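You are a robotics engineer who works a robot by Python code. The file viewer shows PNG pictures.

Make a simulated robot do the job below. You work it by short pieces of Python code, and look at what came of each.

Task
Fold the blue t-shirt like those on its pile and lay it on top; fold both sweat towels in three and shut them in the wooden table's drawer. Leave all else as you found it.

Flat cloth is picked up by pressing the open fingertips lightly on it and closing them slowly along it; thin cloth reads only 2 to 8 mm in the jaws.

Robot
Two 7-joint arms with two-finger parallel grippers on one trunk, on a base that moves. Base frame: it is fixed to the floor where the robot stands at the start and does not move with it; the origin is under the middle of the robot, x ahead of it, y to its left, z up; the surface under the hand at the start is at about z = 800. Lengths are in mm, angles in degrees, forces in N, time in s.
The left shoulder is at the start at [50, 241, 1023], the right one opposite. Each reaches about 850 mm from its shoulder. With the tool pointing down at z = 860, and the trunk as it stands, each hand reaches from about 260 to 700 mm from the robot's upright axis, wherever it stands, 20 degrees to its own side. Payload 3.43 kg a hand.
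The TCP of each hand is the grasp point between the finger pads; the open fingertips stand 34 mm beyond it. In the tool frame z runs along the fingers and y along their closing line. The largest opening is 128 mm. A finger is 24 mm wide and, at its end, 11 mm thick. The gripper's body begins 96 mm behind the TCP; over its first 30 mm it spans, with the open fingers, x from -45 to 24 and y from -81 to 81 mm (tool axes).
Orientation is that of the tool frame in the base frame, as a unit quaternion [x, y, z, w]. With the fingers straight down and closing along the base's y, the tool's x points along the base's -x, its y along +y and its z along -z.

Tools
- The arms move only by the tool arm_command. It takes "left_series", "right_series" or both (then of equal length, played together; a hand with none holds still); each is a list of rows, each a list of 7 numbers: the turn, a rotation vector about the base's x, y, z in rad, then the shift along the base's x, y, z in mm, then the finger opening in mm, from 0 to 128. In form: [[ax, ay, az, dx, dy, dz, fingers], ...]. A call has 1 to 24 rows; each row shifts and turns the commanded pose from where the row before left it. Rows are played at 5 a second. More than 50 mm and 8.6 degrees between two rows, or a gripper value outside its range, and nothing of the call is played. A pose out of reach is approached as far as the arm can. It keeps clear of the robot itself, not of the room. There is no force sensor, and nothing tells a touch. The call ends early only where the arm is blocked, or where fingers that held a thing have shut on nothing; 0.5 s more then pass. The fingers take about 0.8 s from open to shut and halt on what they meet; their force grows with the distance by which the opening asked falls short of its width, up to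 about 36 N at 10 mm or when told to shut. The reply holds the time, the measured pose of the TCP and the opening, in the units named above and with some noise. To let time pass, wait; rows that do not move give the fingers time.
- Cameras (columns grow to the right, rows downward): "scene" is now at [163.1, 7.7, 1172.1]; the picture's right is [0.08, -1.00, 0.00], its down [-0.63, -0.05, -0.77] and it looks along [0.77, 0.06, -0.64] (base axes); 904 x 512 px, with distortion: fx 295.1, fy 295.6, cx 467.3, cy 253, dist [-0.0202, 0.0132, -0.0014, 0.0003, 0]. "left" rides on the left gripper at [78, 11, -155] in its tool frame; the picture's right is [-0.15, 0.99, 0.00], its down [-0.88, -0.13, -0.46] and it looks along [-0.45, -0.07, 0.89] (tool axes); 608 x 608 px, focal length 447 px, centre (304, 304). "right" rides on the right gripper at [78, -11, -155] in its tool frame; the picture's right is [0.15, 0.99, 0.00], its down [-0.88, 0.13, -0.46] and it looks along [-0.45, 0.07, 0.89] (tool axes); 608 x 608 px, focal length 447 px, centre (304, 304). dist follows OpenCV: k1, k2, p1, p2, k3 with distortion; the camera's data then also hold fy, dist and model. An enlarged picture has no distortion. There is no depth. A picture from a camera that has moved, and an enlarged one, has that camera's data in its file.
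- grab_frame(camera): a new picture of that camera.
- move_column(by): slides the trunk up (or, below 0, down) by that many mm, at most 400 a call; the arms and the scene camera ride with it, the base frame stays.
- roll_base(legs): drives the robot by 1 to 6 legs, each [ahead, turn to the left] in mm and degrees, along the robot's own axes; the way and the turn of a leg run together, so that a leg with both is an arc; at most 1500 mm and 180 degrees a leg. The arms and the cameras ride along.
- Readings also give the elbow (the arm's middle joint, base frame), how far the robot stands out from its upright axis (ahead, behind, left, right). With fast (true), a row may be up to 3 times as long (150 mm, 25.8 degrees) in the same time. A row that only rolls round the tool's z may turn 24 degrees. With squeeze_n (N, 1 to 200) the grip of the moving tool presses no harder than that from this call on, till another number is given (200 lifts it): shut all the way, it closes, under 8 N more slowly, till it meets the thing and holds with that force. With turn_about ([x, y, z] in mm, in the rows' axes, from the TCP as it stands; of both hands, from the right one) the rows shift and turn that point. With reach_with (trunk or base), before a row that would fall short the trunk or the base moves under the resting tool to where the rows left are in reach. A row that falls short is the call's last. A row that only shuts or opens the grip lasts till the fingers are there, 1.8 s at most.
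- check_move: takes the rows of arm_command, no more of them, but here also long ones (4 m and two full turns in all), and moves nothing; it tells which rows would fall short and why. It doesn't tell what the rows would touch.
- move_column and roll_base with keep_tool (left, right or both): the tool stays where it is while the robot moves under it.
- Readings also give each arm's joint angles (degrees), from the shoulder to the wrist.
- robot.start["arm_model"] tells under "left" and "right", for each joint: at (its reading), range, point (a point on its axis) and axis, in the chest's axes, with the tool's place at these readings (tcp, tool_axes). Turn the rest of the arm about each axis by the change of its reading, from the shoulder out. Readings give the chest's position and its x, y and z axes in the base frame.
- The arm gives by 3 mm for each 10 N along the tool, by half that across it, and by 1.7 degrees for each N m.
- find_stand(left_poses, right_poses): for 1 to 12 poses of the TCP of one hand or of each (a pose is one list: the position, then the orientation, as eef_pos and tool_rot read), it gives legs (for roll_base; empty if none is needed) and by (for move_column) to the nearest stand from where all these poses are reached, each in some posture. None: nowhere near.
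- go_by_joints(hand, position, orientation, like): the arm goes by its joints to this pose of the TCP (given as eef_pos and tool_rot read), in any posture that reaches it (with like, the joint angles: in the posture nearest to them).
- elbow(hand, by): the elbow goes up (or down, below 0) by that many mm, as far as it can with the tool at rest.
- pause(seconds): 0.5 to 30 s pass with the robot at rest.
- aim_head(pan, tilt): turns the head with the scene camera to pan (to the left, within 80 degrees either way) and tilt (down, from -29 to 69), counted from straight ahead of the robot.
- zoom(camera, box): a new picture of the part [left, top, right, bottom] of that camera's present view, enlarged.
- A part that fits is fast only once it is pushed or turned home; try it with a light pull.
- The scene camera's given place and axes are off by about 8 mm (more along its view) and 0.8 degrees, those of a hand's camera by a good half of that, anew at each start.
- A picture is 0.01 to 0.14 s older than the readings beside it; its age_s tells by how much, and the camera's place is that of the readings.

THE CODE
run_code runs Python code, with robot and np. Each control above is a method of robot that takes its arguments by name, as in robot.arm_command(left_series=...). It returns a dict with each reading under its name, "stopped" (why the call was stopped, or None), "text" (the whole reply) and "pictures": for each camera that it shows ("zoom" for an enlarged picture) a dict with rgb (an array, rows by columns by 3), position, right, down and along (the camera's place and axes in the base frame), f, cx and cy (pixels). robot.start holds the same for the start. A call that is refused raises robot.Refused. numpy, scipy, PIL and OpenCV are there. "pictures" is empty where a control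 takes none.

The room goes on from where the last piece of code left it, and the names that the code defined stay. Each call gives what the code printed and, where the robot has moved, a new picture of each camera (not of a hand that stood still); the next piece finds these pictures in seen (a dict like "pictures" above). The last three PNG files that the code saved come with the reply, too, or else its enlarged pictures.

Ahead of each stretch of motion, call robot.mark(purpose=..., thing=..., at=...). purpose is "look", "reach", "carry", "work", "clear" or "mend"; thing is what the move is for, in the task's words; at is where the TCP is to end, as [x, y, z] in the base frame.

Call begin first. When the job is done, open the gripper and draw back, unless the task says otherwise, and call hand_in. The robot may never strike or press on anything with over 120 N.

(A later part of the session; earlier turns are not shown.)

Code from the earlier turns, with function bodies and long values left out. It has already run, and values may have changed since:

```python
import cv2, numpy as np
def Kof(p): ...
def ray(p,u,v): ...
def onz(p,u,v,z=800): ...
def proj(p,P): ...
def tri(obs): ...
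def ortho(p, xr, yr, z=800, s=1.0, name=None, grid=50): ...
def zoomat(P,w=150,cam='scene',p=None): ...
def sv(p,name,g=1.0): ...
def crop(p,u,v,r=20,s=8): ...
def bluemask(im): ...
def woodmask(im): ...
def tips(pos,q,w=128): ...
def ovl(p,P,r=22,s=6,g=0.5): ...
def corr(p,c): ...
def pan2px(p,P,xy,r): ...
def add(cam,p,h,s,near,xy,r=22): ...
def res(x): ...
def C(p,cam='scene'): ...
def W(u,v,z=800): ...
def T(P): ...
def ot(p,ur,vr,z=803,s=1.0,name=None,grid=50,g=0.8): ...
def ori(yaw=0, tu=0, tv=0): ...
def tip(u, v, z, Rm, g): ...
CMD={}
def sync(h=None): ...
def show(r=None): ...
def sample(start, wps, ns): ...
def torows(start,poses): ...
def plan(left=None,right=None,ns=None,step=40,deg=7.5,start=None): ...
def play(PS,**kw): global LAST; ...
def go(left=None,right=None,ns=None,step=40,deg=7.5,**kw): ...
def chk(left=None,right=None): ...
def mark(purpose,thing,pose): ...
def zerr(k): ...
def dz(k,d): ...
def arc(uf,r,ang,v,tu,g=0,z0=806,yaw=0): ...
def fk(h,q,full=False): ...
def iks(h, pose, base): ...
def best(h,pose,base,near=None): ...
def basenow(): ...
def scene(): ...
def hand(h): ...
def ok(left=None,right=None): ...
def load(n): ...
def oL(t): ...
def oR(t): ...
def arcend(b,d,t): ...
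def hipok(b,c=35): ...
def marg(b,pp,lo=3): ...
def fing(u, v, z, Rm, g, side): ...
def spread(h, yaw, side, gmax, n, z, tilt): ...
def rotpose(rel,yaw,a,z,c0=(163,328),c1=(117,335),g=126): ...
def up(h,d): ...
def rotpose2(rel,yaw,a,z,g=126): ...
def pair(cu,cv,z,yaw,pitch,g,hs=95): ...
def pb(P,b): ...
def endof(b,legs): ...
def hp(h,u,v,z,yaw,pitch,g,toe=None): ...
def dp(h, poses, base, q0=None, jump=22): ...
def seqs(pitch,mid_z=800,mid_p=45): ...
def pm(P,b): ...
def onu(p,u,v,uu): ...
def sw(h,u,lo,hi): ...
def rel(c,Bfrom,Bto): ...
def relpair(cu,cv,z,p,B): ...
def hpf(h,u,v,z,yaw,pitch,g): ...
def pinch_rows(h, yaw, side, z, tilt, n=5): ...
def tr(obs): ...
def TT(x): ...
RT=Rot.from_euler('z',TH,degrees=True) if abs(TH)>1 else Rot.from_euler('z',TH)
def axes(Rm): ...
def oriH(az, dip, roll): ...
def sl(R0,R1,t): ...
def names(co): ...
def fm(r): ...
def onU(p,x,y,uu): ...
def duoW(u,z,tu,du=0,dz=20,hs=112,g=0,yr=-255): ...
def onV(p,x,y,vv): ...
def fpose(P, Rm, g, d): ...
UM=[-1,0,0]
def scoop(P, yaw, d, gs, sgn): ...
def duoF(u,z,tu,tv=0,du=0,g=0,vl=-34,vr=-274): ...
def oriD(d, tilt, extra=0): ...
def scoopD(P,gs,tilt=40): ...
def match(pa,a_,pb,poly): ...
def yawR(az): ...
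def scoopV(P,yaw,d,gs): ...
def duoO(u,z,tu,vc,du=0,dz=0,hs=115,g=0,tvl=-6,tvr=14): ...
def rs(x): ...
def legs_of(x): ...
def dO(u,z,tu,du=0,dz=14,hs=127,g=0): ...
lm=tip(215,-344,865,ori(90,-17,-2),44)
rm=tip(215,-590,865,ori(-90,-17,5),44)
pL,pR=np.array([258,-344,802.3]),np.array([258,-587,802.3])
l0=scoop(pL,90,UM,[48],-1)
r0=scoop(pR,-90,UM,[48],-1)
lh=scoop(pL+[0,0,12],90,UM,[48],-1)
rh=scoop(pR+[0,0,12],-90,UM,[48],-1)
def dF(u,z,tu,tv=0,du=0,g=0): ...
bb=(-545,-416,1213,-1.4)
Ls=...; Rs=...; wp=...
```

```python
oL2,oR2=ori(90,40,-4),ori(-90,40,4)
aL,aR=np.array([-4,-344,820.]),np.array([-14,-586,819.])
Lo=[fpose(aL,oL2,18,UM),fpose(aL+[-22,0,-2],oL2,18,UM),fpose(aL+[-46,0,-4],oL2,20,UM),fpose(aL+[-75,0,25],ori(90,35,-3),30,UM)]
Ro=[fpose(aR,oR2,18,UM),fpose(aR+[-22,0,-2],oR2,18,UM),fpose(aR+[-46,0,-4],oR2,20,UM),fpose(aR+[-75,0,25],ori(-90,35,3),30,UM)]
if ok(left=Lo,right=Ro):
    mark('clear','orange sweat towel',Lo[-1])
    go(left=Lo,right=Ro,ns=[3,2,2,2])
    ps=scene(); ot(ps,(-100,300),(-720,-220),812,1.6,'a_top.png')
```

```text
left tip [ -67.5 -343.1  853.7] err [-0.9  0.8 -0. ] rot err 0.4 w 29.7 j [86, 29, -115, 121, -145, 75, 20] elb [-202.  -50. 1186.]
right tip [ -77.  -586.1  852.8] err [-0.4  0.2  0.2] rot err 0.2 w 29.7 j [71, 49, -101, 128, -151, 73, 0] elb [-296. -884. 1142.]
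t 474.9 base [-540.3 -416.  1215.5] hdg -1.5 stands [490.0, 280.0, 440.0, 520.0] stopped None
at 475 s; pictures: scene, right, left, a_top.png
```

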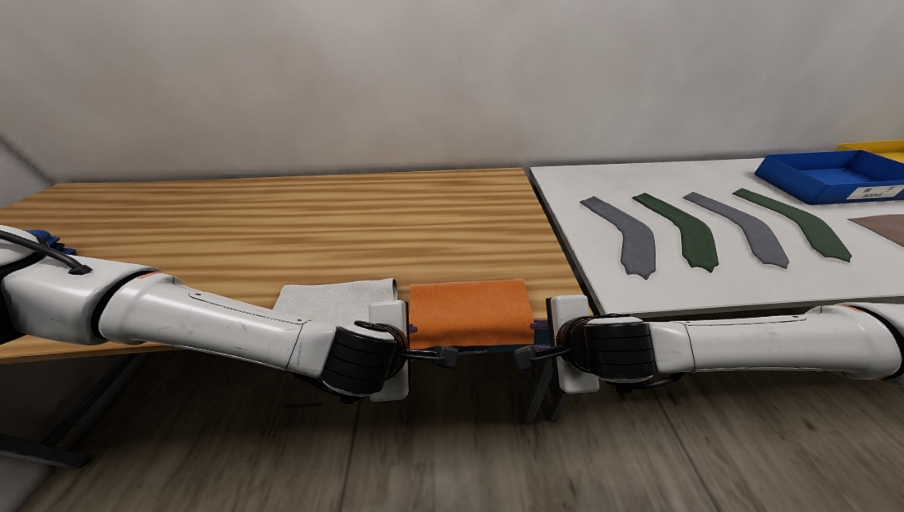

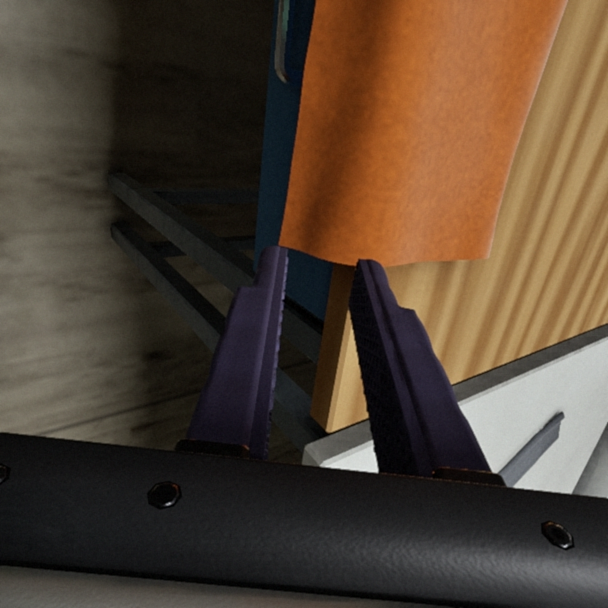

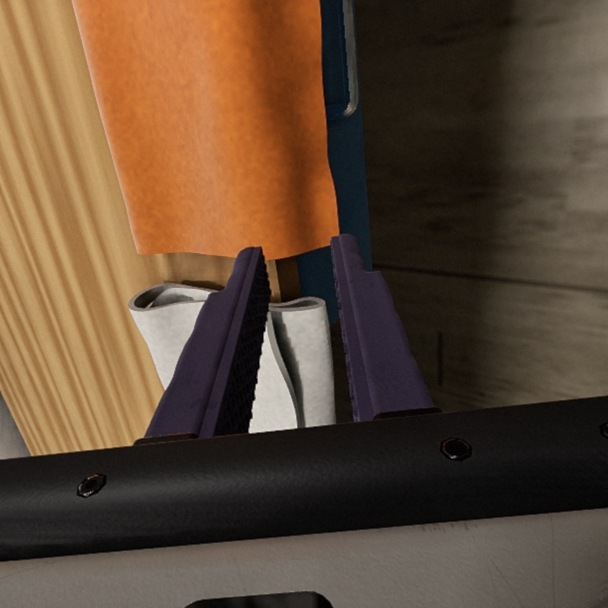

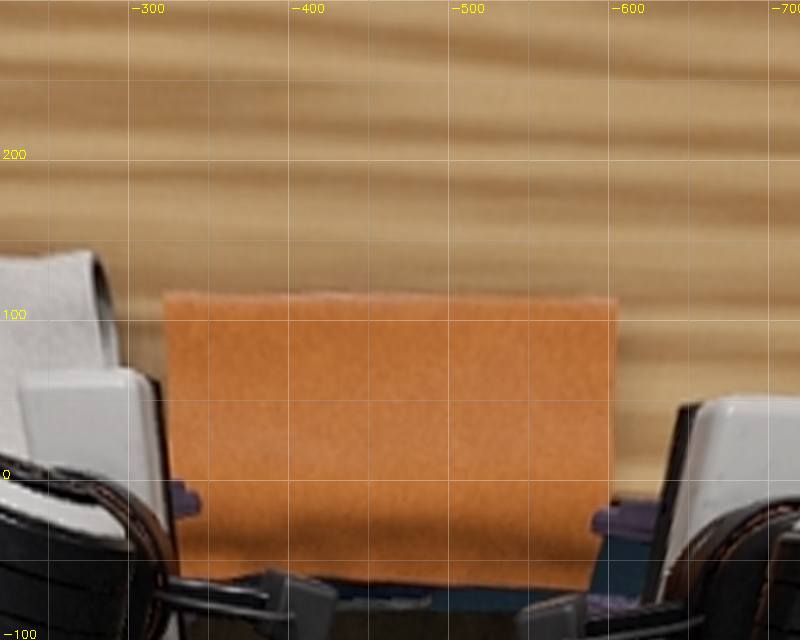

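```python
b=basenow()
for zt in (1215,1100):
  for dip in (20,30):
    for az in (0,15,30):
      out=[]
      for uu,D in ((-5,540),(-105,540),(-305,740)):
        bb=(-D,b[1],zt,b[3])
        r=best('right',tip(uu,-451,697,oriH(az,dip,-90),0),bb); out.append(fm(r))
      print(zt,dip,az,out)
print(axes(oriH(15,25,-90)),axes(CMD['right'][1]))
```

```text
1215 20 0 [(32, [26, 9, -85, 67, 130, 63, 20], 530), (37, [17, 14, -89, 80, 124, 74, 19], 493), (37, [17, 14, -89, 80, 124, 74, 19], 493)]
1215 20 15 [(42, [23, 19, -79, 74, 121, 44, 18], 512), (47, [15, 24, -85, 86, 116, 55, 17], 472), (47, [15, 24, -85, 86, 116, 55, 17], 472)]
1215 20 30 [(49, [33, 26, -90, 74, 112, 32, 34], 511), (55, [18, 33, -85, 88, 109, 39, 24], 466), (55, [18, 33, -85, 88, 109, 39, 24], 466)]
1215 30 0 [(29, [14, 7, -61, 76, 135, 53, -6], 506), (36, [4, 13, -68, 89, 127, 62, -3], 463), (36, [4, 13, -68, 89, 127, 62, -3], 463)]
1215 30 15 [(22, [12, 15, -56, 81, 142, 35, -20], 489), (34, [-7, 16, -50, 95, 130, 37, -22], 442), (34, [-7, 16, -50, 95, 130, 37, -22], 442)]
1215 30 30 [(43, [12, 20, -49, 82, -10, -18, 127], 488), (44, [-8, 21, -42, 96, -20, -20, 124], 436), (44, [-8, 21, -42, 96, -20, -20, 124], 436)]
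1100 20 0 [(34, [13, 11, -60, 95, 130, 61, -13], 443), (38, [10, 19, -76, 106, 125, 76, -6], 398), (38, [10, 19, -76, 106, 125, 76, -6], 398)]
1100 20 15 [(24, [13, 22, -59, 100, 140, 44, -19], 421), (31, [22, 32, -87, 113, 132, 66, 0], 371), (31, [22, 32, -87, 113, 132, 66, 0], 371)]
1100 20 30 [(23, [53, 36, -106, 101, 141, 44, 19], 420), (30, [-18, 18, -31, 114, -5, -20, 101], 364), (30, [-18, 18, -31, 114, -5, -20, 101], 364)]
1100 30 0 [(23, [5, 2, -45, 99, 141, 59, -38], 426), (32, [-5, 10, -55, 112, 131, 67, -30], 374), (32, [-5, 10, -55, 112, 131, 67, -30], 374)]
1100 30 15 [(4, [12, 18, -51, 105, 160, 52, -41], 405), (17, [-1, 23, -55, 118, 147, 56, -36], 348), (17, [-1, 23, -55, 118, 147, 56, -36], 348)]
1100 30 30 [(3, [84, 22, -138, 105, 161, 52, 37], 404), (10, [55, 39, -113, 120, 154, 59, 6], 340), (10, [55, 39, -113, 120, 154, 59, 6], 340)]
[[-0.3  1.   0. ]
 [ 0.4  0.1  0.9]
 [ 0.9  0.2 -0.4]] [[-0.   1.   0.1]
 [ 0.8 -0.   0.6]
 [ 0.6  0.1 -0.8]]
at 475 s; pictures: none, as the robot has not moved
```

```python
import inspect
def bestneg(h,pose,bb):
    # best solution in the present branch (J5<0, J6>0)
    S=iks(h,pose,bb)
    return S
S=iks('right',tip(-5,-451,697,oriH(15,30,-90),0),(-540,b[1],1030,b[3]))
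print(type(S), len(S)); 
for x in S: print(type(x), getattr(x,'shape',None))
```

```text
<class 'tuple'> 4
<class 'numpy.ndarray'> (480, 7)
<class 'numpy.ndarray'> (480,)
<class 'numpy.ndarray'> (480, 3)
<class 'numpy.float64'> ()
at 475 s; pictures: none, as the robot has not moved
```

```python
def bn(h,pose,bb):
    S=iks(h,pose,bb)
    if S is None or S[0] is None or len(S[0])==0: return None
    q,m=S[0],S[1]
    k=(q[:,4]<0)&(q[:,5]>0)&(q[:,0]>15)&(q[:,2]<-20)
    if not k.any(): return None
    i=np.argmax(np.where(k,m,-999)); return (round(m[i]),np.round(q[i]).astype(int).tolist(),round(S[3]))
for zt in (1215,1080,1000,930):
  for dip,az in ((30,0),(30,20),(30,40),(20,40),(40,20)):
      out=[]
      for uu,D in ((-5,540),(-5,640),(-305,800)):
        bb=(-D,b[1],zt,b[3])
        out.append(bn('right',tip(uu,-451,697,oriH(az,dip,-90),0),bb))
      print(zt,dip,az,out)
```

```text
1215 30 0 [(-5, [69, -10, -152, 76, -167, 72, 58], 506), (-2, [67, -10, -149, 53, -166, 53, 50], 563), (-5, [68, -10, -152, 82, -168, 79, 60], 487)]
1215 30 20 [(-30, [77, -18, -177, 82, -180, 64, 82], 486), (-14, [16, -5, -21, 60, -178, 16, -91], 549), (-29, [76, -19, -176, 88, -179, 71, 81], 465)]
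1215 30 40 [(17, [15, 23, -51, 79, -147, 13, -96], 497), (26, [32, 14, -55, 52, -91, 12, -146], 566), (-122, [180, -145, -149, 86, -145, 59, 172], 473)]
1215 20 40 [(-147, [180, -170, -176, 71, -108, 40, 173], 521), (36, [33, 13, -61, 42, -2, 17, 129], 584), (-128, [179, -151, -149, 78, -125, 59, 160], 499)]
1215 40 20 [(-16, [82, -7, -162, 86, -180, 51, 65], 475), (-14, [31, 10, -55, 62, -178, 32, -51], 543), (-16, [82, -8, -162, 92, -180, 58, 64], 451)]
1080 30 0 [(5, [91, -5, -142, 102, -159, 79, 54], 413), (5, [89, -3, -141, 83, -159, 62, 44], 482), (5, [89, -6, -142, 108, -159, 87, 56], 390)]
1080 30 20 [(-15, [101, -8, -161, 108, -179, 66, 70], 389), (-15, [16, 0, -25, 89, -179, 43, -83], 465), (-14, [100, -9, -160, 115, -178, 74, 69], 362)]
1080 30 40 [(11, [17, 30, -44, 105, -153, 36, -83], 403), (28, [30, 21, -43, 83, -136, 33, -100], 484), (-1, [17, 37, -53, 112, -165, 34, -66], 373)]
1080 20 40 [(-1, [16, 34, -50, 101, -165, 17, -70], 418), (42, [24, 19, -38, 80, -122, 21, -121], 494), (-112, [179, -135, -148, 108, -145, 75, 175], 390)]
1080 40 20 [(-6, [93, 16, -136, 109, -170, 55, 30], 388), (3, [77, 22, -111, 87, -161, 43, -3], 469), (-7, [105, -2, -153, 116, -171, 59, 58], 359)]
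1000 30 0 [(11, [101, 1, -135, 113, -153, 81, 48], 371), (11, [99, 3, -134, 94, -153, 65, 37], 446), (11, [102, -3, -136, 119, -151, 87, 53], 344)]
1000 30 20 [(-11, [116, -7, -157, 119, -175, 62, 70], 344), (-7, [71, 29, -97, 99, -171, 50, -8], 427), (-9, [116, -8, -156, 126, -173, 70, 70], 313)]
1000 30 40 [(15, [16, 24, -32, 116, -149, 53, -89], 359), (26, [42, 30, -53, 93, -138, 38, -81], 449), (8, [17, 34, -42, 123, -156, 50, -74], 325)]
1000 20 40 [(9, [16, 34, -42, 114, -155, 31, -78], 367), (30, [23, 17, -28, 92, -134, 37, -111], 452), (-6, [16, 41, -50, 121, -170, 31, -59], 335)]
1000 40 20 [(6, [97, 24, -124, 117, -158, 58, 15], 352), (15, [92, 23, -116, 96, -149, 44, -3], 439), (3, [101, 21, -129, 125, -161, 63, 24], 318)]
930 30 0 [(18, [110, 6, -127, 119, -146, 81, 41], 345), (18, [108, 6, -129, 100, -145, 65, 31], 425), (19, [111, 2, -127, 125, -144, 87, 47], 316)]
930 30 20 [(-2, [106, 25, -127, 125, -166, 63, 24], 316), (4, [87, 30, -105, 105, -160, 52, -4], 405), (-2, [116, 16, -137, 133, -166, 68, 41], 282)]
930 30 40 [(18, [33, 35, -44, 122, -146, 57, -71], 332), (31, [58, 36, -65, 99, -133, 40, -68], 427), (14, [26, 35, -40, 130, -150, 61, -70], 295)]
930 20 40 [(16, [16, 27, -30, 122, -148, 48, -87], 332), (26, [32, 24, -35, 100, -138, 42, -94], 423), (7, [17, 37, -39, 130, -157, 44, -70], 296)]
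930 40 20 [(18, [106, 27, -119, 122, -146, 58, 8], 332), (27, [103, 24, -118, 100, -137, 45, -6], 424), (15, [118, 20, -131, 129, -148, 57, 26], 297)]
at 475 s; pictures: none, as the robot has not moved
```

```python
for zt in (1060,1000):
  for h,ro in (('right',-90),('left',90)):
    for dip in (30,37):
      print(zt,h,dip,[bn(h,tip(uu,-451,695,oriH(0,dip,ro),0),(-D,b[1],zt,b[3])) for uu,D in ((-5,540),(-80,540),(-305,765))])
  for D in (600,680):
    bb=(-D,b[1],zt,b[3])
    for nm,vl,vr in (('orange',-365,-565),('white',-53,-253)):
      print(zt,D,nm,bn('left',tip(-10,vl,803,ori(90,55,0),0),bb),bn('right',tip(-10,vr,803,ori(-90,55,0),0),bb))
    print(zt,D,'place',bn('left',tip(-190,-351,665,ori(90,10,0),0),bb),bn('right',tip(-190,-551,665,ori(-90,10,0),0),bb))
print(axes(oriH(0,35,90)),axes(ori(90,55,0)))
```

```text
1060 right 30 [(6, [94, -4, -141, 105, -157, 80, 53], 403), (6, [91, -7, -141, 115, -157, 93, 58], 359), (6, [91, -7, -141, 115, -157, 93, 58], 359)]
1060 right 37 [(11, [94, 2, -135, 106, -153, 74, 44], 400), (11, [93, -2, -136, 117, -153, 86, 52], 353), (11, [93, -2, -136, 117, -153, 86, 52], 353)]
1060 left 30 [(11, [89, -9, -135, 97, -153, 83, 48], 434), (11, [86, -12, -134, 107, -152, 95, 53], 397), (11, [86, -12, -134, 107, -152, 95, 53], 397)]
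1060 left 37 [(17, [91, -5, -130, 98, -147, 77, 41], 431), (15, [89, -8, -129, 108, -148, 90, 48], 390), (15, [89, -8, -129, 108, -148, 90, 48], 390)]
1060 600 orange (19, [107, 14, -128, 111, -145, 70, 32], 379) (11, [112, 26, -136, 117, -153, 62, 31], 353)
1060 600 white (14, [16, 68, -24, 117, -150, 51, -41], 351) (5, [75, -18, -93, 67, -159, 84, 0], 530)
1060 600 place (32, [73, 28, -96, 112, -119, 82, -2], 376) (29, [90, 33, -115, 115, -112, 66, -3], 361)
1060 680 orange (21, [103, 14, -126, 93, -143, 59, 21], 447) (15, [106, 24, -131, 99, -149, 51, 20], 428)
1060 680 white (19, [51, 64, -59, 100, -145, 45, -40], 424) (-1, [75, -24, -90, 43, -158, 68, -9], 582)
1060 680 place (43, [82, 23, -103, 94, -109, 72, -12], 444) (44, [82, 31, -103, 97, -109, 70, -20], 433)
1000 right 30 [(11, [101, 0, -135, 113, -153, 81, 48], 372), (12, [100, -5, -135, 123, -151, 94, 56], 324), (12, [100, -5, -135, 123, -151, 94, 56], 324)]
1000 right 37 [(17, [102, 5, -130, 112, -147, 75, 40], 373), (17, [100, 2, -129, 124, -147, 88, 47], 322), (17, [100, 2, -129, 124, -147, 88, 47], 322)]
1000 left 30 [(17, [98, -6, -130, 104, -147, 84, 45], 405), (14, [93, -9, -127, 114, -148, 98, 49], 365), (14, [93, -9, -127, 114, -148, 98, 49], 365)]
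1000 left 37 [(21, [97, -1, -123, 104, -143, 81, 36], 406), (20, [93, -3, -120, 115, -144, 94, 41], 362), (20, [93, -3, -120, 115, -144, 94, 41], 362)]
1000 600 orange (25, [112, 18, -122, 114, -138, 72, 24], 368) (20, [115, 32, -127, 120, -144, 64, 19], 341)
1000 600 white (24, [31, 76, -33, 120, -140, 55, -40], 339) (5, [82, -18, -90, 70, -153, 88, -2], 521)
1000 600 place (29, [81, 29, -94, 115, -111, 86, 0], 360) (25, [104, 32, -120, 119, -101, 64, -3], 344)
1000 680 orange (27, [107, 17, -119, 96, -137, 62, 12], 438) (23, [109, 29, -122, 101, -141, 55, 8], 418)
1000 680 white (28, [90, 69, -97, 102, -136, 43, -32], 414) (0, [83, -23, -89, 47, -150, 72, -11], 575)
1000 680 place (41, [92, 24, -105, 98, -100, 74, -12], 430) (42, [92, 32, -105, 101, -101, 72, -20], 419)
[[ 0.  -1.   0. ]
 [-0.6 -0.  -0.8]
 [ 0.8  0.  -0.6]] [[-0.  -1.  -0. ]
 [-0.6  0.  -0.8]
 [ 0.8  0.  -0.6]]
at 475 s; pictures: none, as the robot has not moved
```

```python
RH=oriH(0,35,-90); zH=RT.inv().apply(RH.apply([0,0,1])); bar=np.array([-17,-451,702.])
pre=tip(*(bar-zH*45),RH,34)
mark('reach','drawer handle',pre)
LAST=robot.roll_base(legs=[[-222,0]],keep_tool='both'); sync()
LAST=robot.move_column(by=-215,keep_tool='both'); sync(); show()
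lw=[tip(-90,-290,875,ori(90,42,0),45),tip(-110,-240,890,ori(90,45,0),60)]
rw=[tip(-95,-530,800,sl(CMD['right'][1],RH,0.6),32),pre]
if ok(left=lw,right=rw):
    go(left=lw,right=rw)
    robot.aim_head(pan=-2,tilt=35)
    ps=scene(); pr=hand('right'); pl=hand('left')
    z1=C(zoomat(W(-20,-451,730),200),'scene'); sv(z1,'a_z1.png',0.6)
```

```text
left tip [ -65.9 -343.   854. ] err [0. 0. 0.] rot err 0.0 w 29.7 j [104, 19, -100, 73, -104, 67, -30] elb [-412.  -97. 1073.]
right tip [ -75.2 -585.5  853. ] err [0. 0. 0.] rot err 0.0 w 29.7 j [98, 31, -89, 79, -109, 71, -40] elb [-448. -803. 1039.]
t 483.9 base [-761.2 -410.5 1002.3] hdg -1.4 stands [720.0, 280.0, 390.0, 450.0] stopped None
left tip [-110.2 -239.9  889.5] err [-0.3  0.2 -0.5] rot err 0.3 w 59.7 j [110, 41, -102, 102, -116, 68, -21] elb [-467.   12. 1084.]
right tip [ -53.9 -451.7  727.1] err [ 0.1 -0.7 -0.6] rot err 0.3 w 32.7 j [81, 13, -99, 78, -153, 62, -4] elb [-416. -709.  951.]
t 485.7 base [-761.2 -410.5 1002.2] hdg -1.4 stands [720.0, 280.0, 500.0, 350.0] stopped None
at 487 s; pictures: scene, right, left, a_z1.png
```

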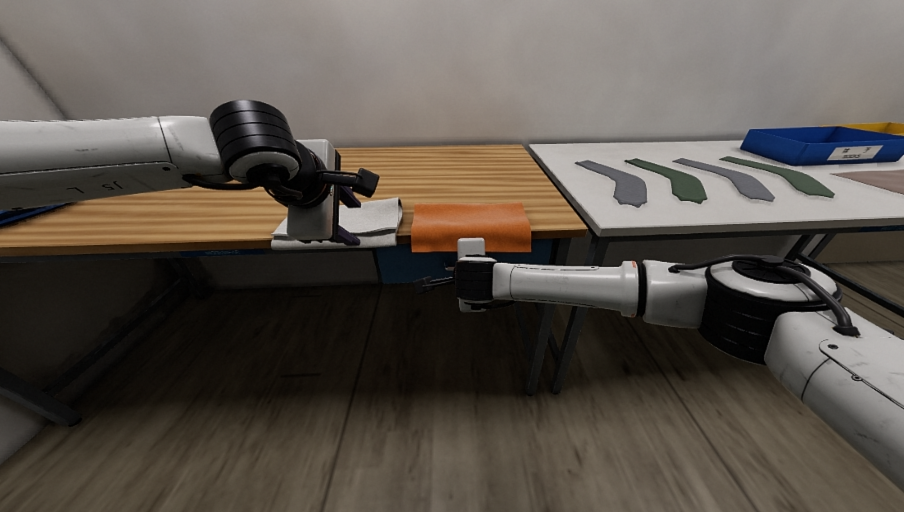

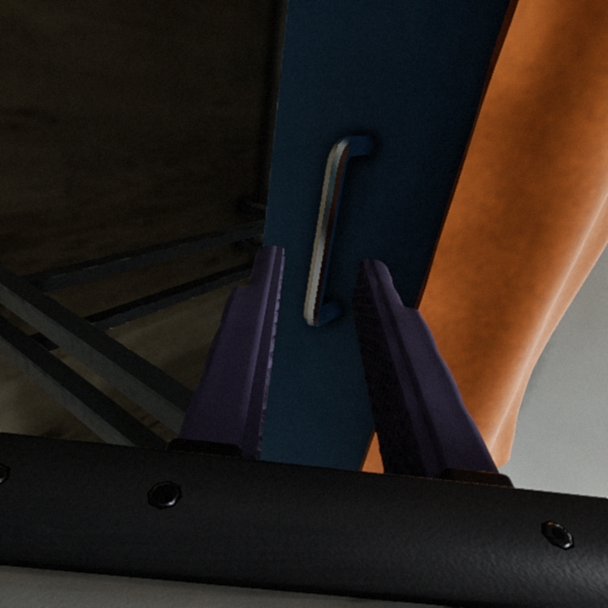

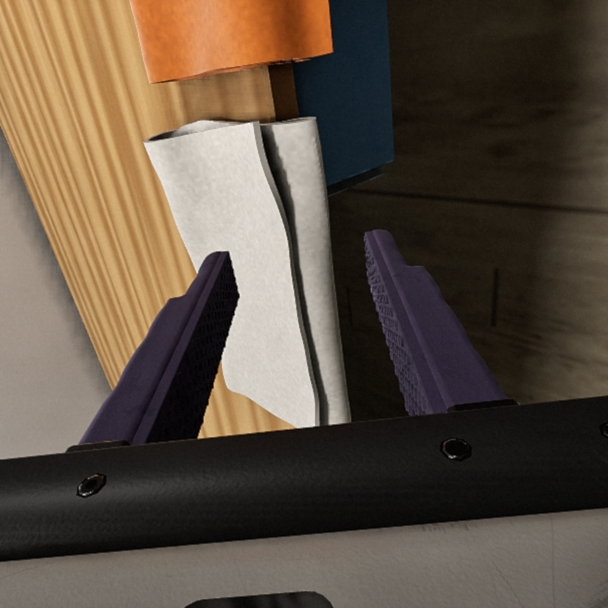

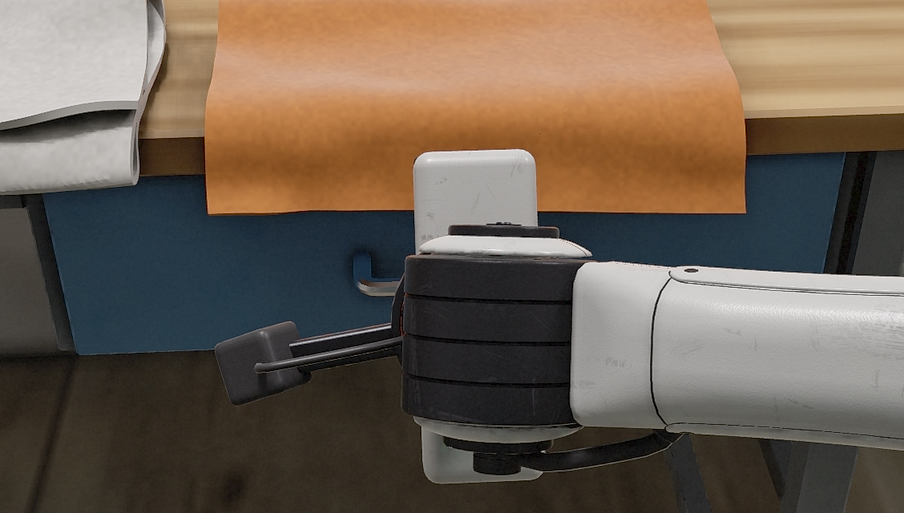

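```python
r=tri([(z1,208,214),(pl,331,52)]); print('F2 edge',T(r[0]),r[1])
r=tri([(z1,137,184),(pl,316,118)]); print('white crease',T(r[0]),r[1])
r=tri([(z1,362,256),(pr,372,146)]); print('post',T(r[0]),r[1])
r=tri([(z1,368,289),(pr,337,147)]); print('bar corner',T(r[0]),r[1])
for px in ((45,194),(78,353),(140,177),(845,153)): print(px,onU(z1,*px,13))
z2=C(robot.zoom(camera='left',box=[130,0,390,260])['pictures']['zoom'],'left'); sv(z2,'a_z2.png',0.55)
z3=C(robot.zoom(camera='right',box=[330,0,608,278])['pictures']['zoom'],'right'); sv(z3,'a_z3.png',0.5)
```

```text
F2 edge [ -37.2 -325.7  770.6] [0.2 0.2]
white crease [ -31.4 -290.4  786. ] [1.3 1.3]
post [   1.  -401.6  712.3] [0.1 0.1]
bar corner [ -14.1 -404.1  700.9] [0.3 0.3]
(45, 194) [  13.  -231.3  753.5]
(78, 353) [  13.  -230.4  640.1]
(140, 177) [  13.  -283.7  762.3]
(845, 153) [  13.  -671.7  761.9]
at 487 s; pictures: a_z2.png, a_z3.png
```

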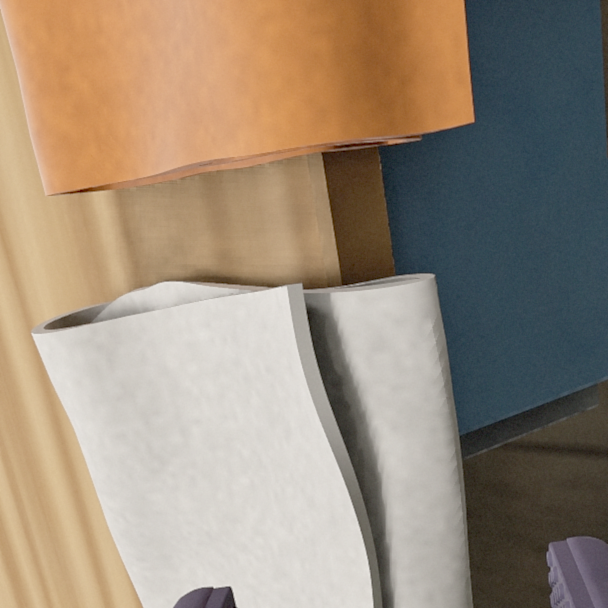

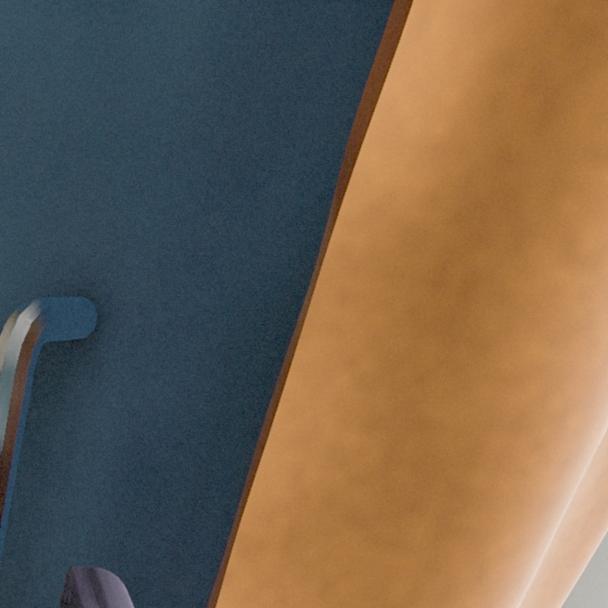

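```python
bar=np.array([-16.5,-451,701.5]); gp=bar+zH*13
P1=tip(*(bar-zH*15),RH,27); P2=tip(*gp,RH,24); P3=tip(*gp,RH,0)
pull=[tip(*(gp+[-d_,0,0]),RH,0) for d_ in (120,300)]
if ok(right=[P1,P2,P3]+pull):
    mark('reach','drawer handle',P2)
    go(right=[P1,P2],ns=[2,2])
    play({'right':[P3]}); show()
    if 6<LAST['right_gripper_width']<16:
        mark('work','drawer',pull[-1])
        go(right=[pull[0]],ns=[7])
```

```text
left tip [-110.2 -239.8  889.6] err [-0.3  0.2 -0.4] rot err 0.1 w 59.7 j [110, 41, -102, 102, -116, 68, -21] elb [-467.   12. 1084.]
right tip [  -5.3 -450.9  693.6] err [ 0.5  0.  -0.4] rot err 0.1 w 25.7 j [77, 6, -100, 58, -153, 51, -8] elb [-415. -671.  931.]
t 487.9 base [-761.2 -410.4 1002.2] hdg -1.4 stands [770.0, 280.0, 500.0, 320.0] stopped None
left tip [-110.3 -239.7  889.7] err [-0.4  0.3 -0.3] rot err 0.1 w 59.7 j [110, 41, -102, 102, -116, 68, -21] elb [-467.   12. 1084.]
right tip [  -4.2 -451.7  696.7] err [ 1.5 -0.9  2.5] rot err 0.4 w 9.6 j [78, 6, -100, 59, -153, 51, -8] elb [-415. -672.  932.]
t 488.7 base [-761.4 -410.4 1002.3] hdg -1.4 stands [770.0, 280.0, 500.0, 320.0] stopped None
left tip [-110.2 -239.9  889.7] err [-0.2  0.1 -0.3] rot err 0.1 w 59.7 j [110, 41, -102, 101, -116, 68, -21] elb [-467.   12. 1083.]
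right tip [-123.  -452.   696.7] err [ 2.6 -1.1  2.3] rot err 1.0 w 9.6 j [77, 17, -102, 93, -162, 72, 6] elb [-425. -731.  931.]
t 490.5 base [-761.3 -410.5 1001.2] hdg -1.4 stands [680.0, 280.0, 500.0, 370.0] stopped None
at 491 s; pictures: scene, right
```

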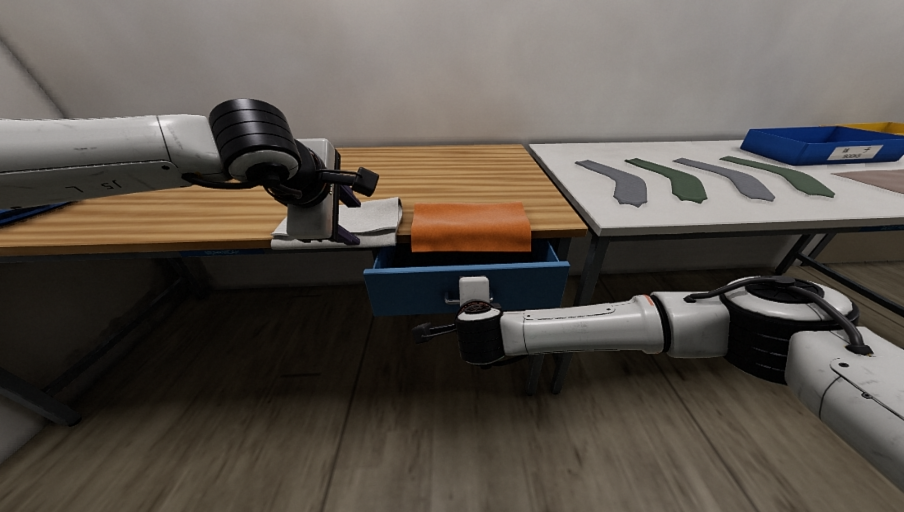

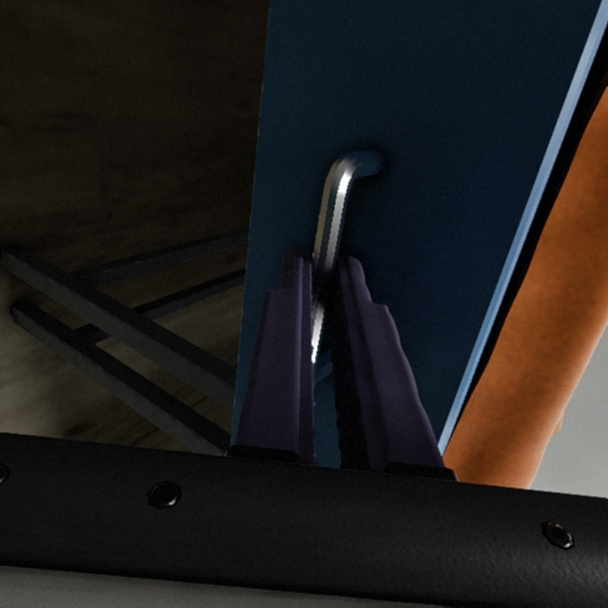

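```python
gp2=gp+[0,-1,2.7]
pull=[tip(*(gp2+[-d_,0,0]),RH,0) for d_ in (240,280)]
if ok(right=pull):
    go(right=pull,ns=[5,3])
    ps=scene(); z1=C(zoomat(W(-150,-451,720),300),'scene'); sv(z1,'a_z1.png',0.55)
```

```text
left tip [-110.  -239.9  889.4] err [-0.   0.2 -0.6] rot err 0.1 w 59.7 j [110, 41, -102, 101, -116, 68, -21] elb [-467.   12. 1083.]
right tip [-284.8 -452.4  696.7] err [ 0.8 -0.5 -0.3] rot err 0.6 w 9.6 j [86, 13, -119, 123, -160, 95, 31] elb [-414. -713.  968.]
t 492.8 base [-761.1 -410.5 1000.3] hdg -1.4 stands [680.0, 280.0, 500.0, 360.0] stopped None
at 493 s; pictures: scene, right, a_z1.png
```

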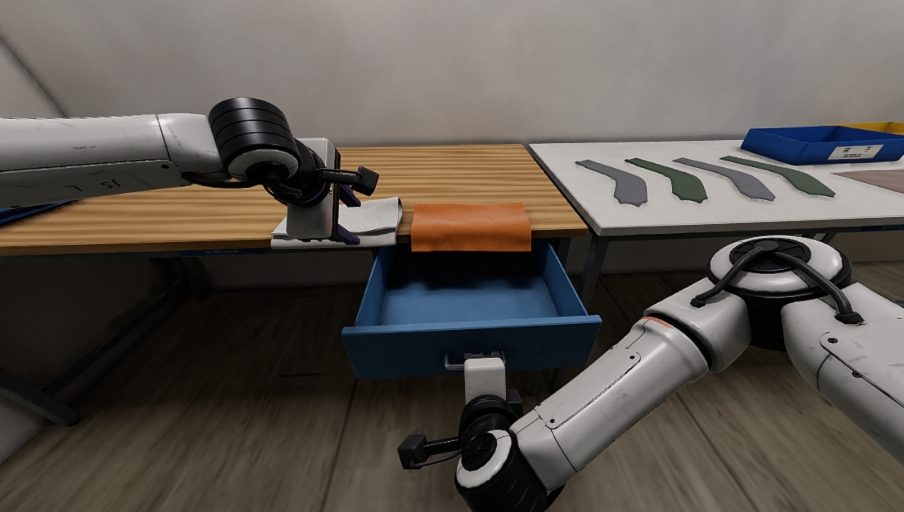

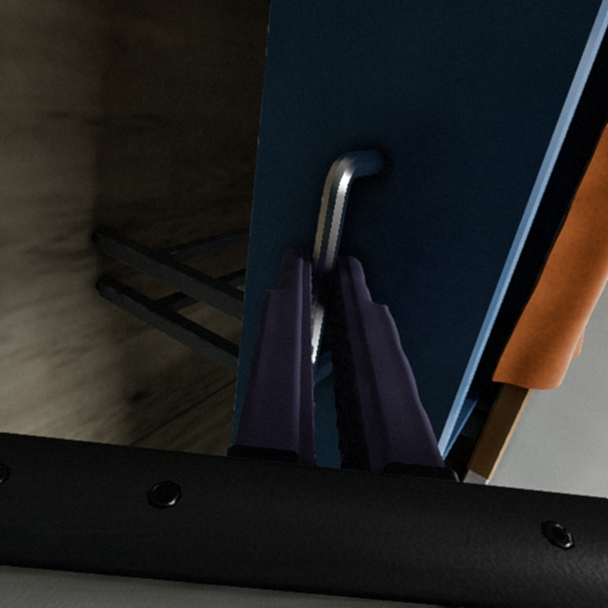

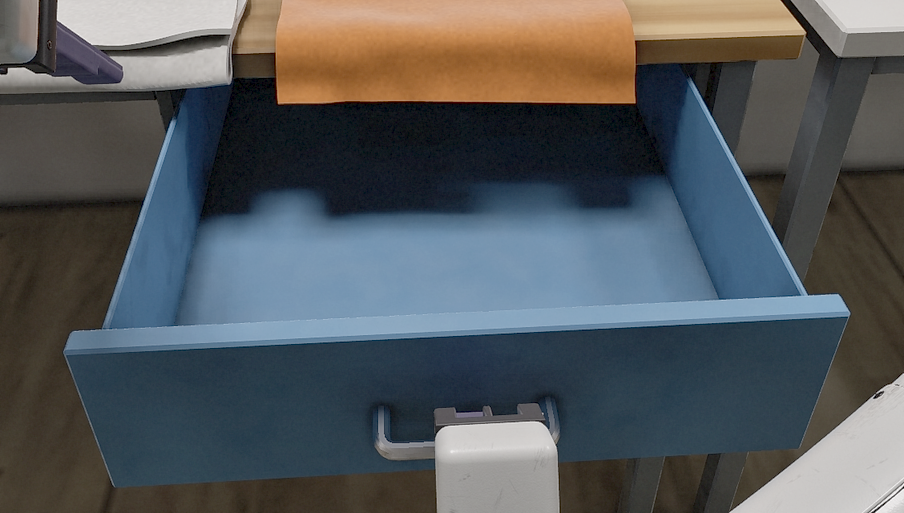

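```python
for px in ((64,350),(850,313),(113,487),(800,448)): print('front',onU(z1,*px,-267))
for px in ((72,331),(839,295)): print('front back edge',T(onz(z1,*px,764)))
for zz in (740,750,757):
    print(zz,'walls',[T(onz(z1,*px,zz)).round().tolist() for px in ((108,328),(175,120),(803,294),(690,80))])
for zz in (645,650,655):
    print(zz,'floor',[T(onz(z1,*px,zz)).round().tolist() for px in ((176,323),(205,200),(718,298),(668,178))])
for d_ in (310,330): print(d_,ok(right=[tip(*(gp2+[-d_,0,0]),RH,0),tip(*(gp2+[-d_,0,0]-zH*35),RH,30)]))
```

```text
front [-267.  -231.3  769.6]
front [-267.  -671.8  768.5]
front [-267.  -229.8  639.4]
front [-267.  -672.5  640. ]
front back edge [-248.6 -229.1  764. ]
front back edge [-249.1 -674.4  764. ]
740 walls [[-226.0, -238.0, 740.0], [-10.0, -238.0, 740.0], [-225.0, -668.0, 740.0], [22.0, -668.0, 740.0]]
750 walls [[-235.0, -243.0, 750.0], [-24.0, -242.0, 750.0], [-234.0, -662.0, 750.0], [7.0, -662.0, 750.0]]
757 walls [[-241.0, -246.0, 757.0], [-34.0, -245.0, 757.0], [-241.0, -658.0, 757.0], [-4.0, -658.0, 757.0]]
645 floor [[-139.0, -246.0, 645.0], [2.0, -245.0, 645.0], [-139.0, -658.0, 645.0], [6.0, -658.0, 645.0]]
650 floor [[-143.0, -248.0, 650.0], [-4.0, -247.0, 650.0], [-144.0, -655.0, 650.0], [-0.0, -656.0, 650.0]]
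655 floor [[-148.0, -249.0, 655.0], [-10.0, -248.0, 655.0], [-148.0, -653.0, 655.0], [-6.0, -653.0, 655.0]]
310 True
330 True
at 493 s; pictures: scene
```

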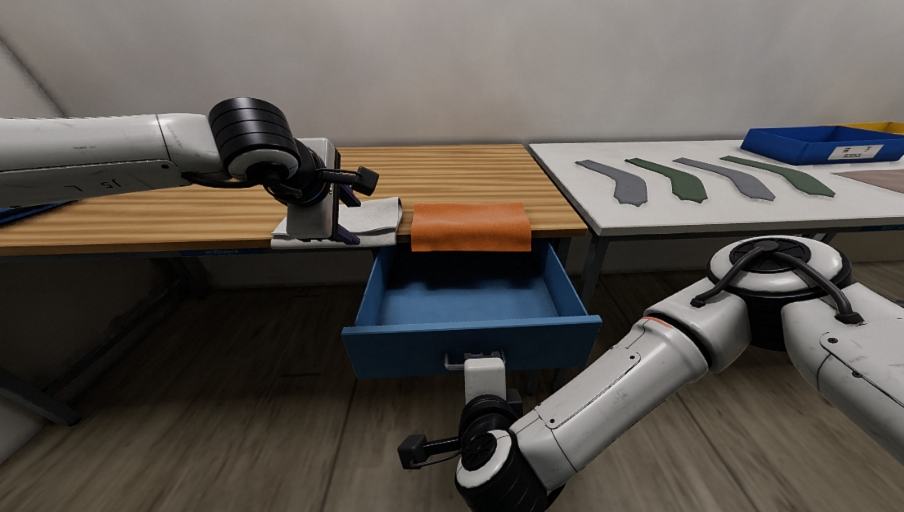

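```python
mark('work','drawer',tip(*(gp2+[-320,0,0]),RH,0))
go(right=[tip(*(gp2+[-300,0,0]),RH,0)],ns=[2])
ue=T(np.array(LAST['right_eef_pos']))[0]-T(CMD['right'][0])[0]; print(ue)
if ue<2.5:
    go(right=[tip(*(gp2+[-320,0,0]),RH,0)],ns=[2])
```

```text
left tip [-110.1 -239.7  888.9] err [-0.1  0.4 -1. ] rot err 0.2 w 59.7 j [110, 41, -102, 101, -116, 68, -21] elb [-467.   12. 1082.]
right tip [-304.5 -452.4  696.7] err [ 1.2 -0.6 -0.2] rot err 0.4 w 9.6 j [88, 10, -121, 126, -158, 98, 36] elb [-410. -699.  978.]
t 493.7 base [-761.  -410.5  999.6] hdg -1.4 stands [680.0, 280.0, 500.0, 350.0] stopped None
1.223037238941572
left tip [-110.1 -239.8  889.5] err [-0.2  0.3 -0.5] rot err 0.1 w 59.7 j [110, 41, -102, 101, -116, 68, -21] elb [-467.   12. 1083.]
right tip [-324.1 -452.5  696.7] err [ 1.6 -0.6 -0.2] rot err 0.4 w 9.6 j [89, 7, -124, 128, -157, 100, 41] elb [-408. -683.  986.]
t 494.4 base [-761.2 -410.5 1001.8] hdg -1.4 stands [680.0, 280.0, 500.0, 340.0] stopped None
at 494 s; pictures: scene, right
```

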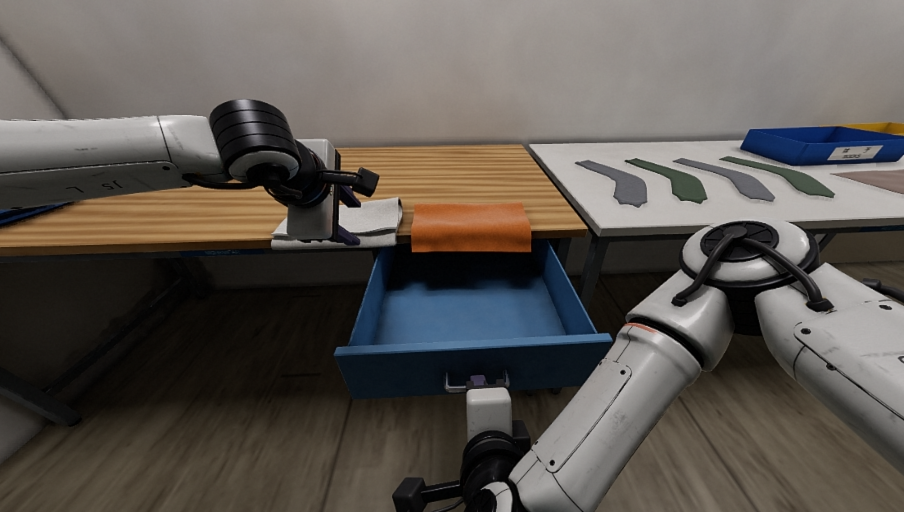

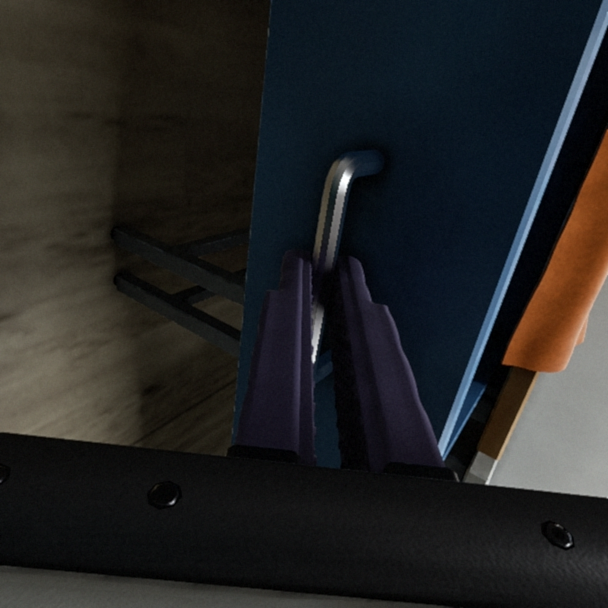

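```python
def dG(u,z,th,g,vl,vr,tv=0,du=0,dz=0):
    # lower (robot-side) fingertip's pad at (u,z)
    return fpose([u,vl,z],ori(90,th,-tv),g,[-1,0,-1]), fpose([u+du,vr,z+dz],ori(-90,th,tv),g,[-1,0,-1])
b=basenow()
for a_ in ((-70,752,62,80),(-13,750,62,80),(-11,799,62,0),(-40,945,35,0),(-35,790,20,0),(-165,668,15,0)):
    l_,r_=dG(*a_,-346,-583); print(a_,bn('left',l_,b),bn('right',r_,b))
g0=gp2+[-320,0,0]
lpre,rpre=dG(-75,755,62,80,-346,-583)
rw=[tip(*g0,RH,26),tip(*(g0-zH*38),RH,28),tip(-345,-480,810,ori(-90,42,0),40),tip(-260,-545,850,ori(-90,48,0),65),rpre]
lc_=CMD['left']
lw=[lc_,lc_,lc_,tip(-110,-290,860,ori(90,52,0),70),lpre]
print(ok(left=lw,right=rw))
```

```text
(-70, 752, 62, 80) (17, [106, 13, -129, 90, -147, 56, 24], 460) (9, [110, 24, -136, 95, -155, 47, 26], 442)
(-13, 750, 62, 80) (20, [101, 11, -126, 74, -144, 48, 14], 512) (14, [104, 21, -131, 79, -150, 39, 16], 498)
(-11, 799, 62, 0) (20, [104, 12, -126, 79, -144, 51, 15], 495) (15, [107, 22, -132, 84, -149, 42, 16], 480)
(-40, 945, 35, 0) (32, [108, 9, -90, 52, -102, 78, -44], 566) (42, [112, 19, -98, 58, -94, 72, -52], 554)
(-35, 790, 20, 0) (18, [94, -5, -91, 21, -96, 76, -62], 607) (30, [98, 7, -104, 32, -82, 71, -66], 597)
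(-165, 668, 15, 0) (41, [86, 18, -97, 75, -105, 73, -28], 509) (45, [87, 29, -99, 80, -102, 70, -37], 494)
True
at 494 s; pictures: scene
```

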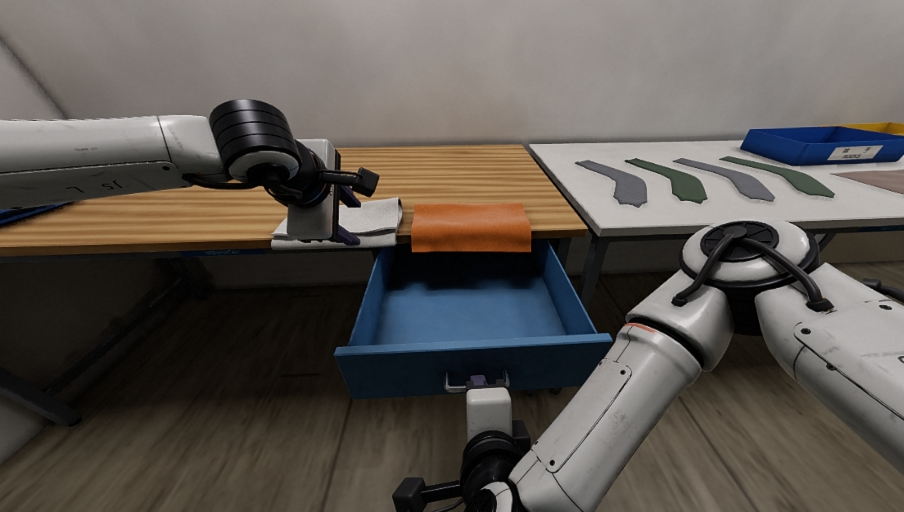

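```python
mark('clear','drawer handle',rw[1])
go(right=rw[:2],ns=[3,2])
if ok(left=lw[2:],right=rw[2:]):
    mark('reach','orange sweat towel',rpre)
    go(left=[tip(-112,-245,888,ori(90,46,0),62)]+lw[3:],right=rw[2:])
    ps=scene(); pr=hand('right'); pl=hand('left')
```

```text
left tip [-110.2 -239.8  889.5] err [-0.3  0.2 -0.5] rot err 0.1 w 59.7 j [110, 41, -102, 101, -116, 68, -21] elb [-467.   12. 1083.]
right tip [-356.5 -452.7  718.4] err [ 0.5 -0.7 -0. ] rot err 0.3 w 28.7 j [95, 2, -124, 134, -148, 104, 49] elb [-407. -654. 1019.]
t 496.5 base [-761.3 -410.5 1001. ] hdg -1.4 stands [680.0, 280.0, 500.0, 310.0] stopped None
left tip [ -56.  -345.9  790.1] err [ 0.2  0.  -0.3] rot err 0.1 w 78.5 j [93, 21, -110, 91, -154, 65, 8] elb [-407.  -84. 1011.]
right tip [ -56.  -583.7  789.8] err [ 0.2 -0.6 -0.7] rot err 0.3 w 80.9 j [98, 33, -117, 96, -157, 54, 9] elb [-452. -812. 1031.]
t 499.7 base [-761.2 -410.4 1001.2] hdg -1.4 stands [730.0, 280.0, 400.0, 460.0] stopped None
at 500 s; pictures: scene, right, left
```

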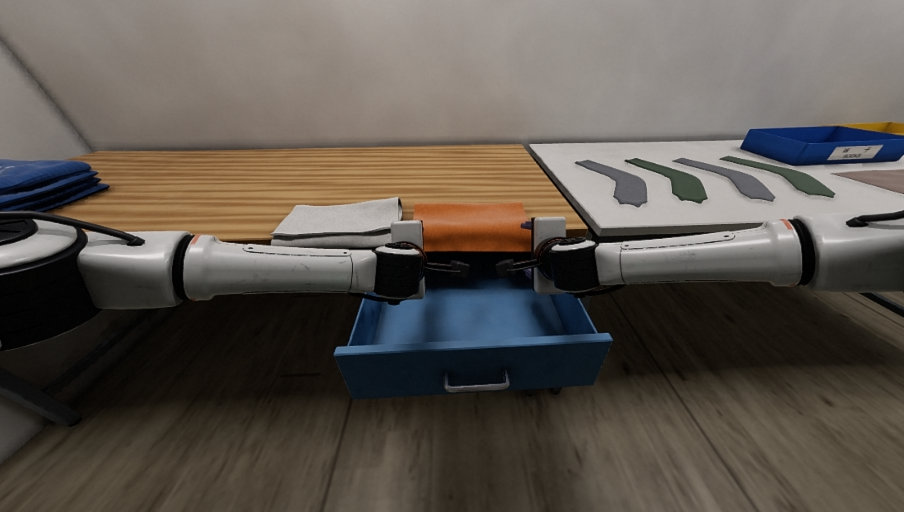

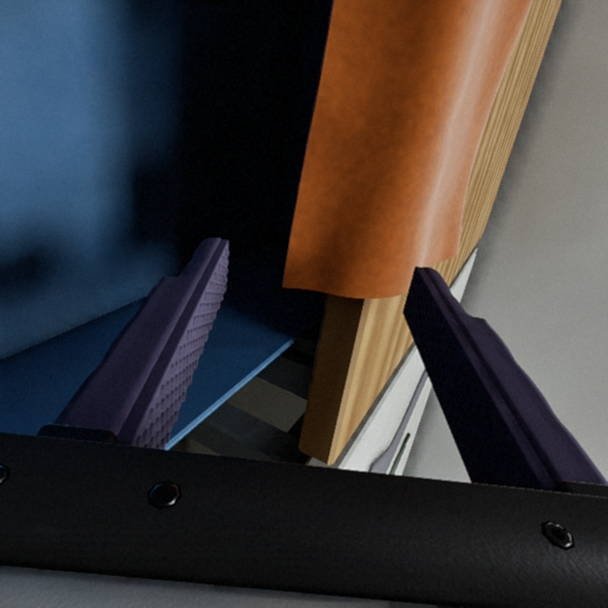

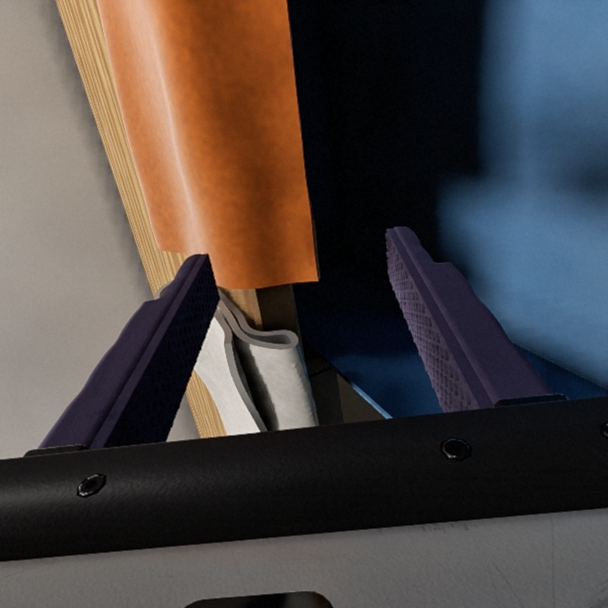

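```python
print(onV(pl,319,282,-325.5),onV(pr,284,287,-603))
for px in ((256,290),(291,285),(263,328),(296,326)): print('L',T(onz(pl,*px,800)),T(onz(pl,*px,770)))
for px in ((363,300),(329,465),(326,296),(298,450)): print('R',T(onz(pr,*px,800)),T(onz(pr,*px,770)))
print(onV(pl,296,338,-291),onV(pl,226,338,-291))
```

```text
[ -39.2 -325.5  771.4] [ -43.2 -603.   765.8]
L [ -20.8 -324.4  800. ] [  76.  -278.8  770. ]
L [ -70.7 -344.7  800. ] [   3.  -308.6  770. ]
L [ -18.4 -299.6  800. ] [  79.5 -242.5  770. ]
L [ -68.1 -323.4  800. ] [   6.8 -277.3  770. ]
R [ -17.3 -607.9  800. ] [  89.5 -659.8  770. ]
R [  -8.7 -737.4  800. ] [ 102.4 -855.9  770. ]
R [ -72.2 -585.   800. ] [   6.3 -625.1  770. ]
R [ -71.7 -670.7  800. ] [   7. -755.  770.]
[ -27.5 -291.   785. ] [   0.9 -291.   817.7]
at 500 s; pictures: none, as the robot has not moved
```

```python
seq=[(-48,746,62,96),(-2,744,62,92),(-10,762,62,74),(-12,780,62,54),(-11.5,798,62,34)]
PP=[dG(*a_,-346,-583) for a_ in seq]
cl=[dG(-11.5,798.5,62,g_,-346,-583) for g_ in (24,14)]
fin=dG(-11.5,798.5,62,11,-346,-583); fin=[(p_[0],p_[1],0) for p_ in fin]
if ok(left=[p_[0] for p_ in PP],right=[p_[1] for p_ in PP]):
    mark('reach','orange sweat towel',fin[0])
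    go(left=[p_[0] for p_ in PP],right=[p_[1] for p_ in PP],ns=[2,3,2,2,2])
    pl=hand('left'); pr=hand('right'); sv(pl,'a_left.png',0.7); sv(pr,'a_right.png',0.7)
    play({'left':[c_[0] for c_ in cl]+[fin[0],fin[0]],'right':[c_[1] for c_ in cl]+[fin[1],fin[1]]}); show()
```

```text
left tip [  -3.8 -345.6  812.4] err [-0.2  0.3 -0.5] rot err 0.2 w 34.0 j [95, 17, -109, 78, -148, 57, 1] elb [-403. -104. 1019.]
right tip [  -3.2 -583.   812.1] err [ 0.3 -0.2 -1. ] rot err 0.4 w 33.7 j [100, 28, -117, 83, -148, 45, 2] elb [-440. -786. 1040.]
t 502.2 base [-761.3 -410.5  999.3] hdg -1.4 stands [780.0, 280.0, 380.0, 440.0] stopped None
left tip [  -8.6 -346.1  805.5] err [ 0.2 -0.1  1.9] rot err 0.5 w 11.9 j [94, 17, -109, 79, -150, 58, 3] elb [-402. -103. 1014.]
right tip [  -8.7 -582.8  805.6] err [0.1 0.1 2. ] rot err 0.6 w 9.9 j [99, 28, -116, 84, -151, 46, 4] elb [-440. -789. 1034.]
t 504.4 base [-761.9 -410.4  999.3] hdg -1.4 stands [760.0, 280.0, 390.0, 440.0] stopped None
at 504 s; pictures: scene, right, left, a_left.png, a_right.png
```

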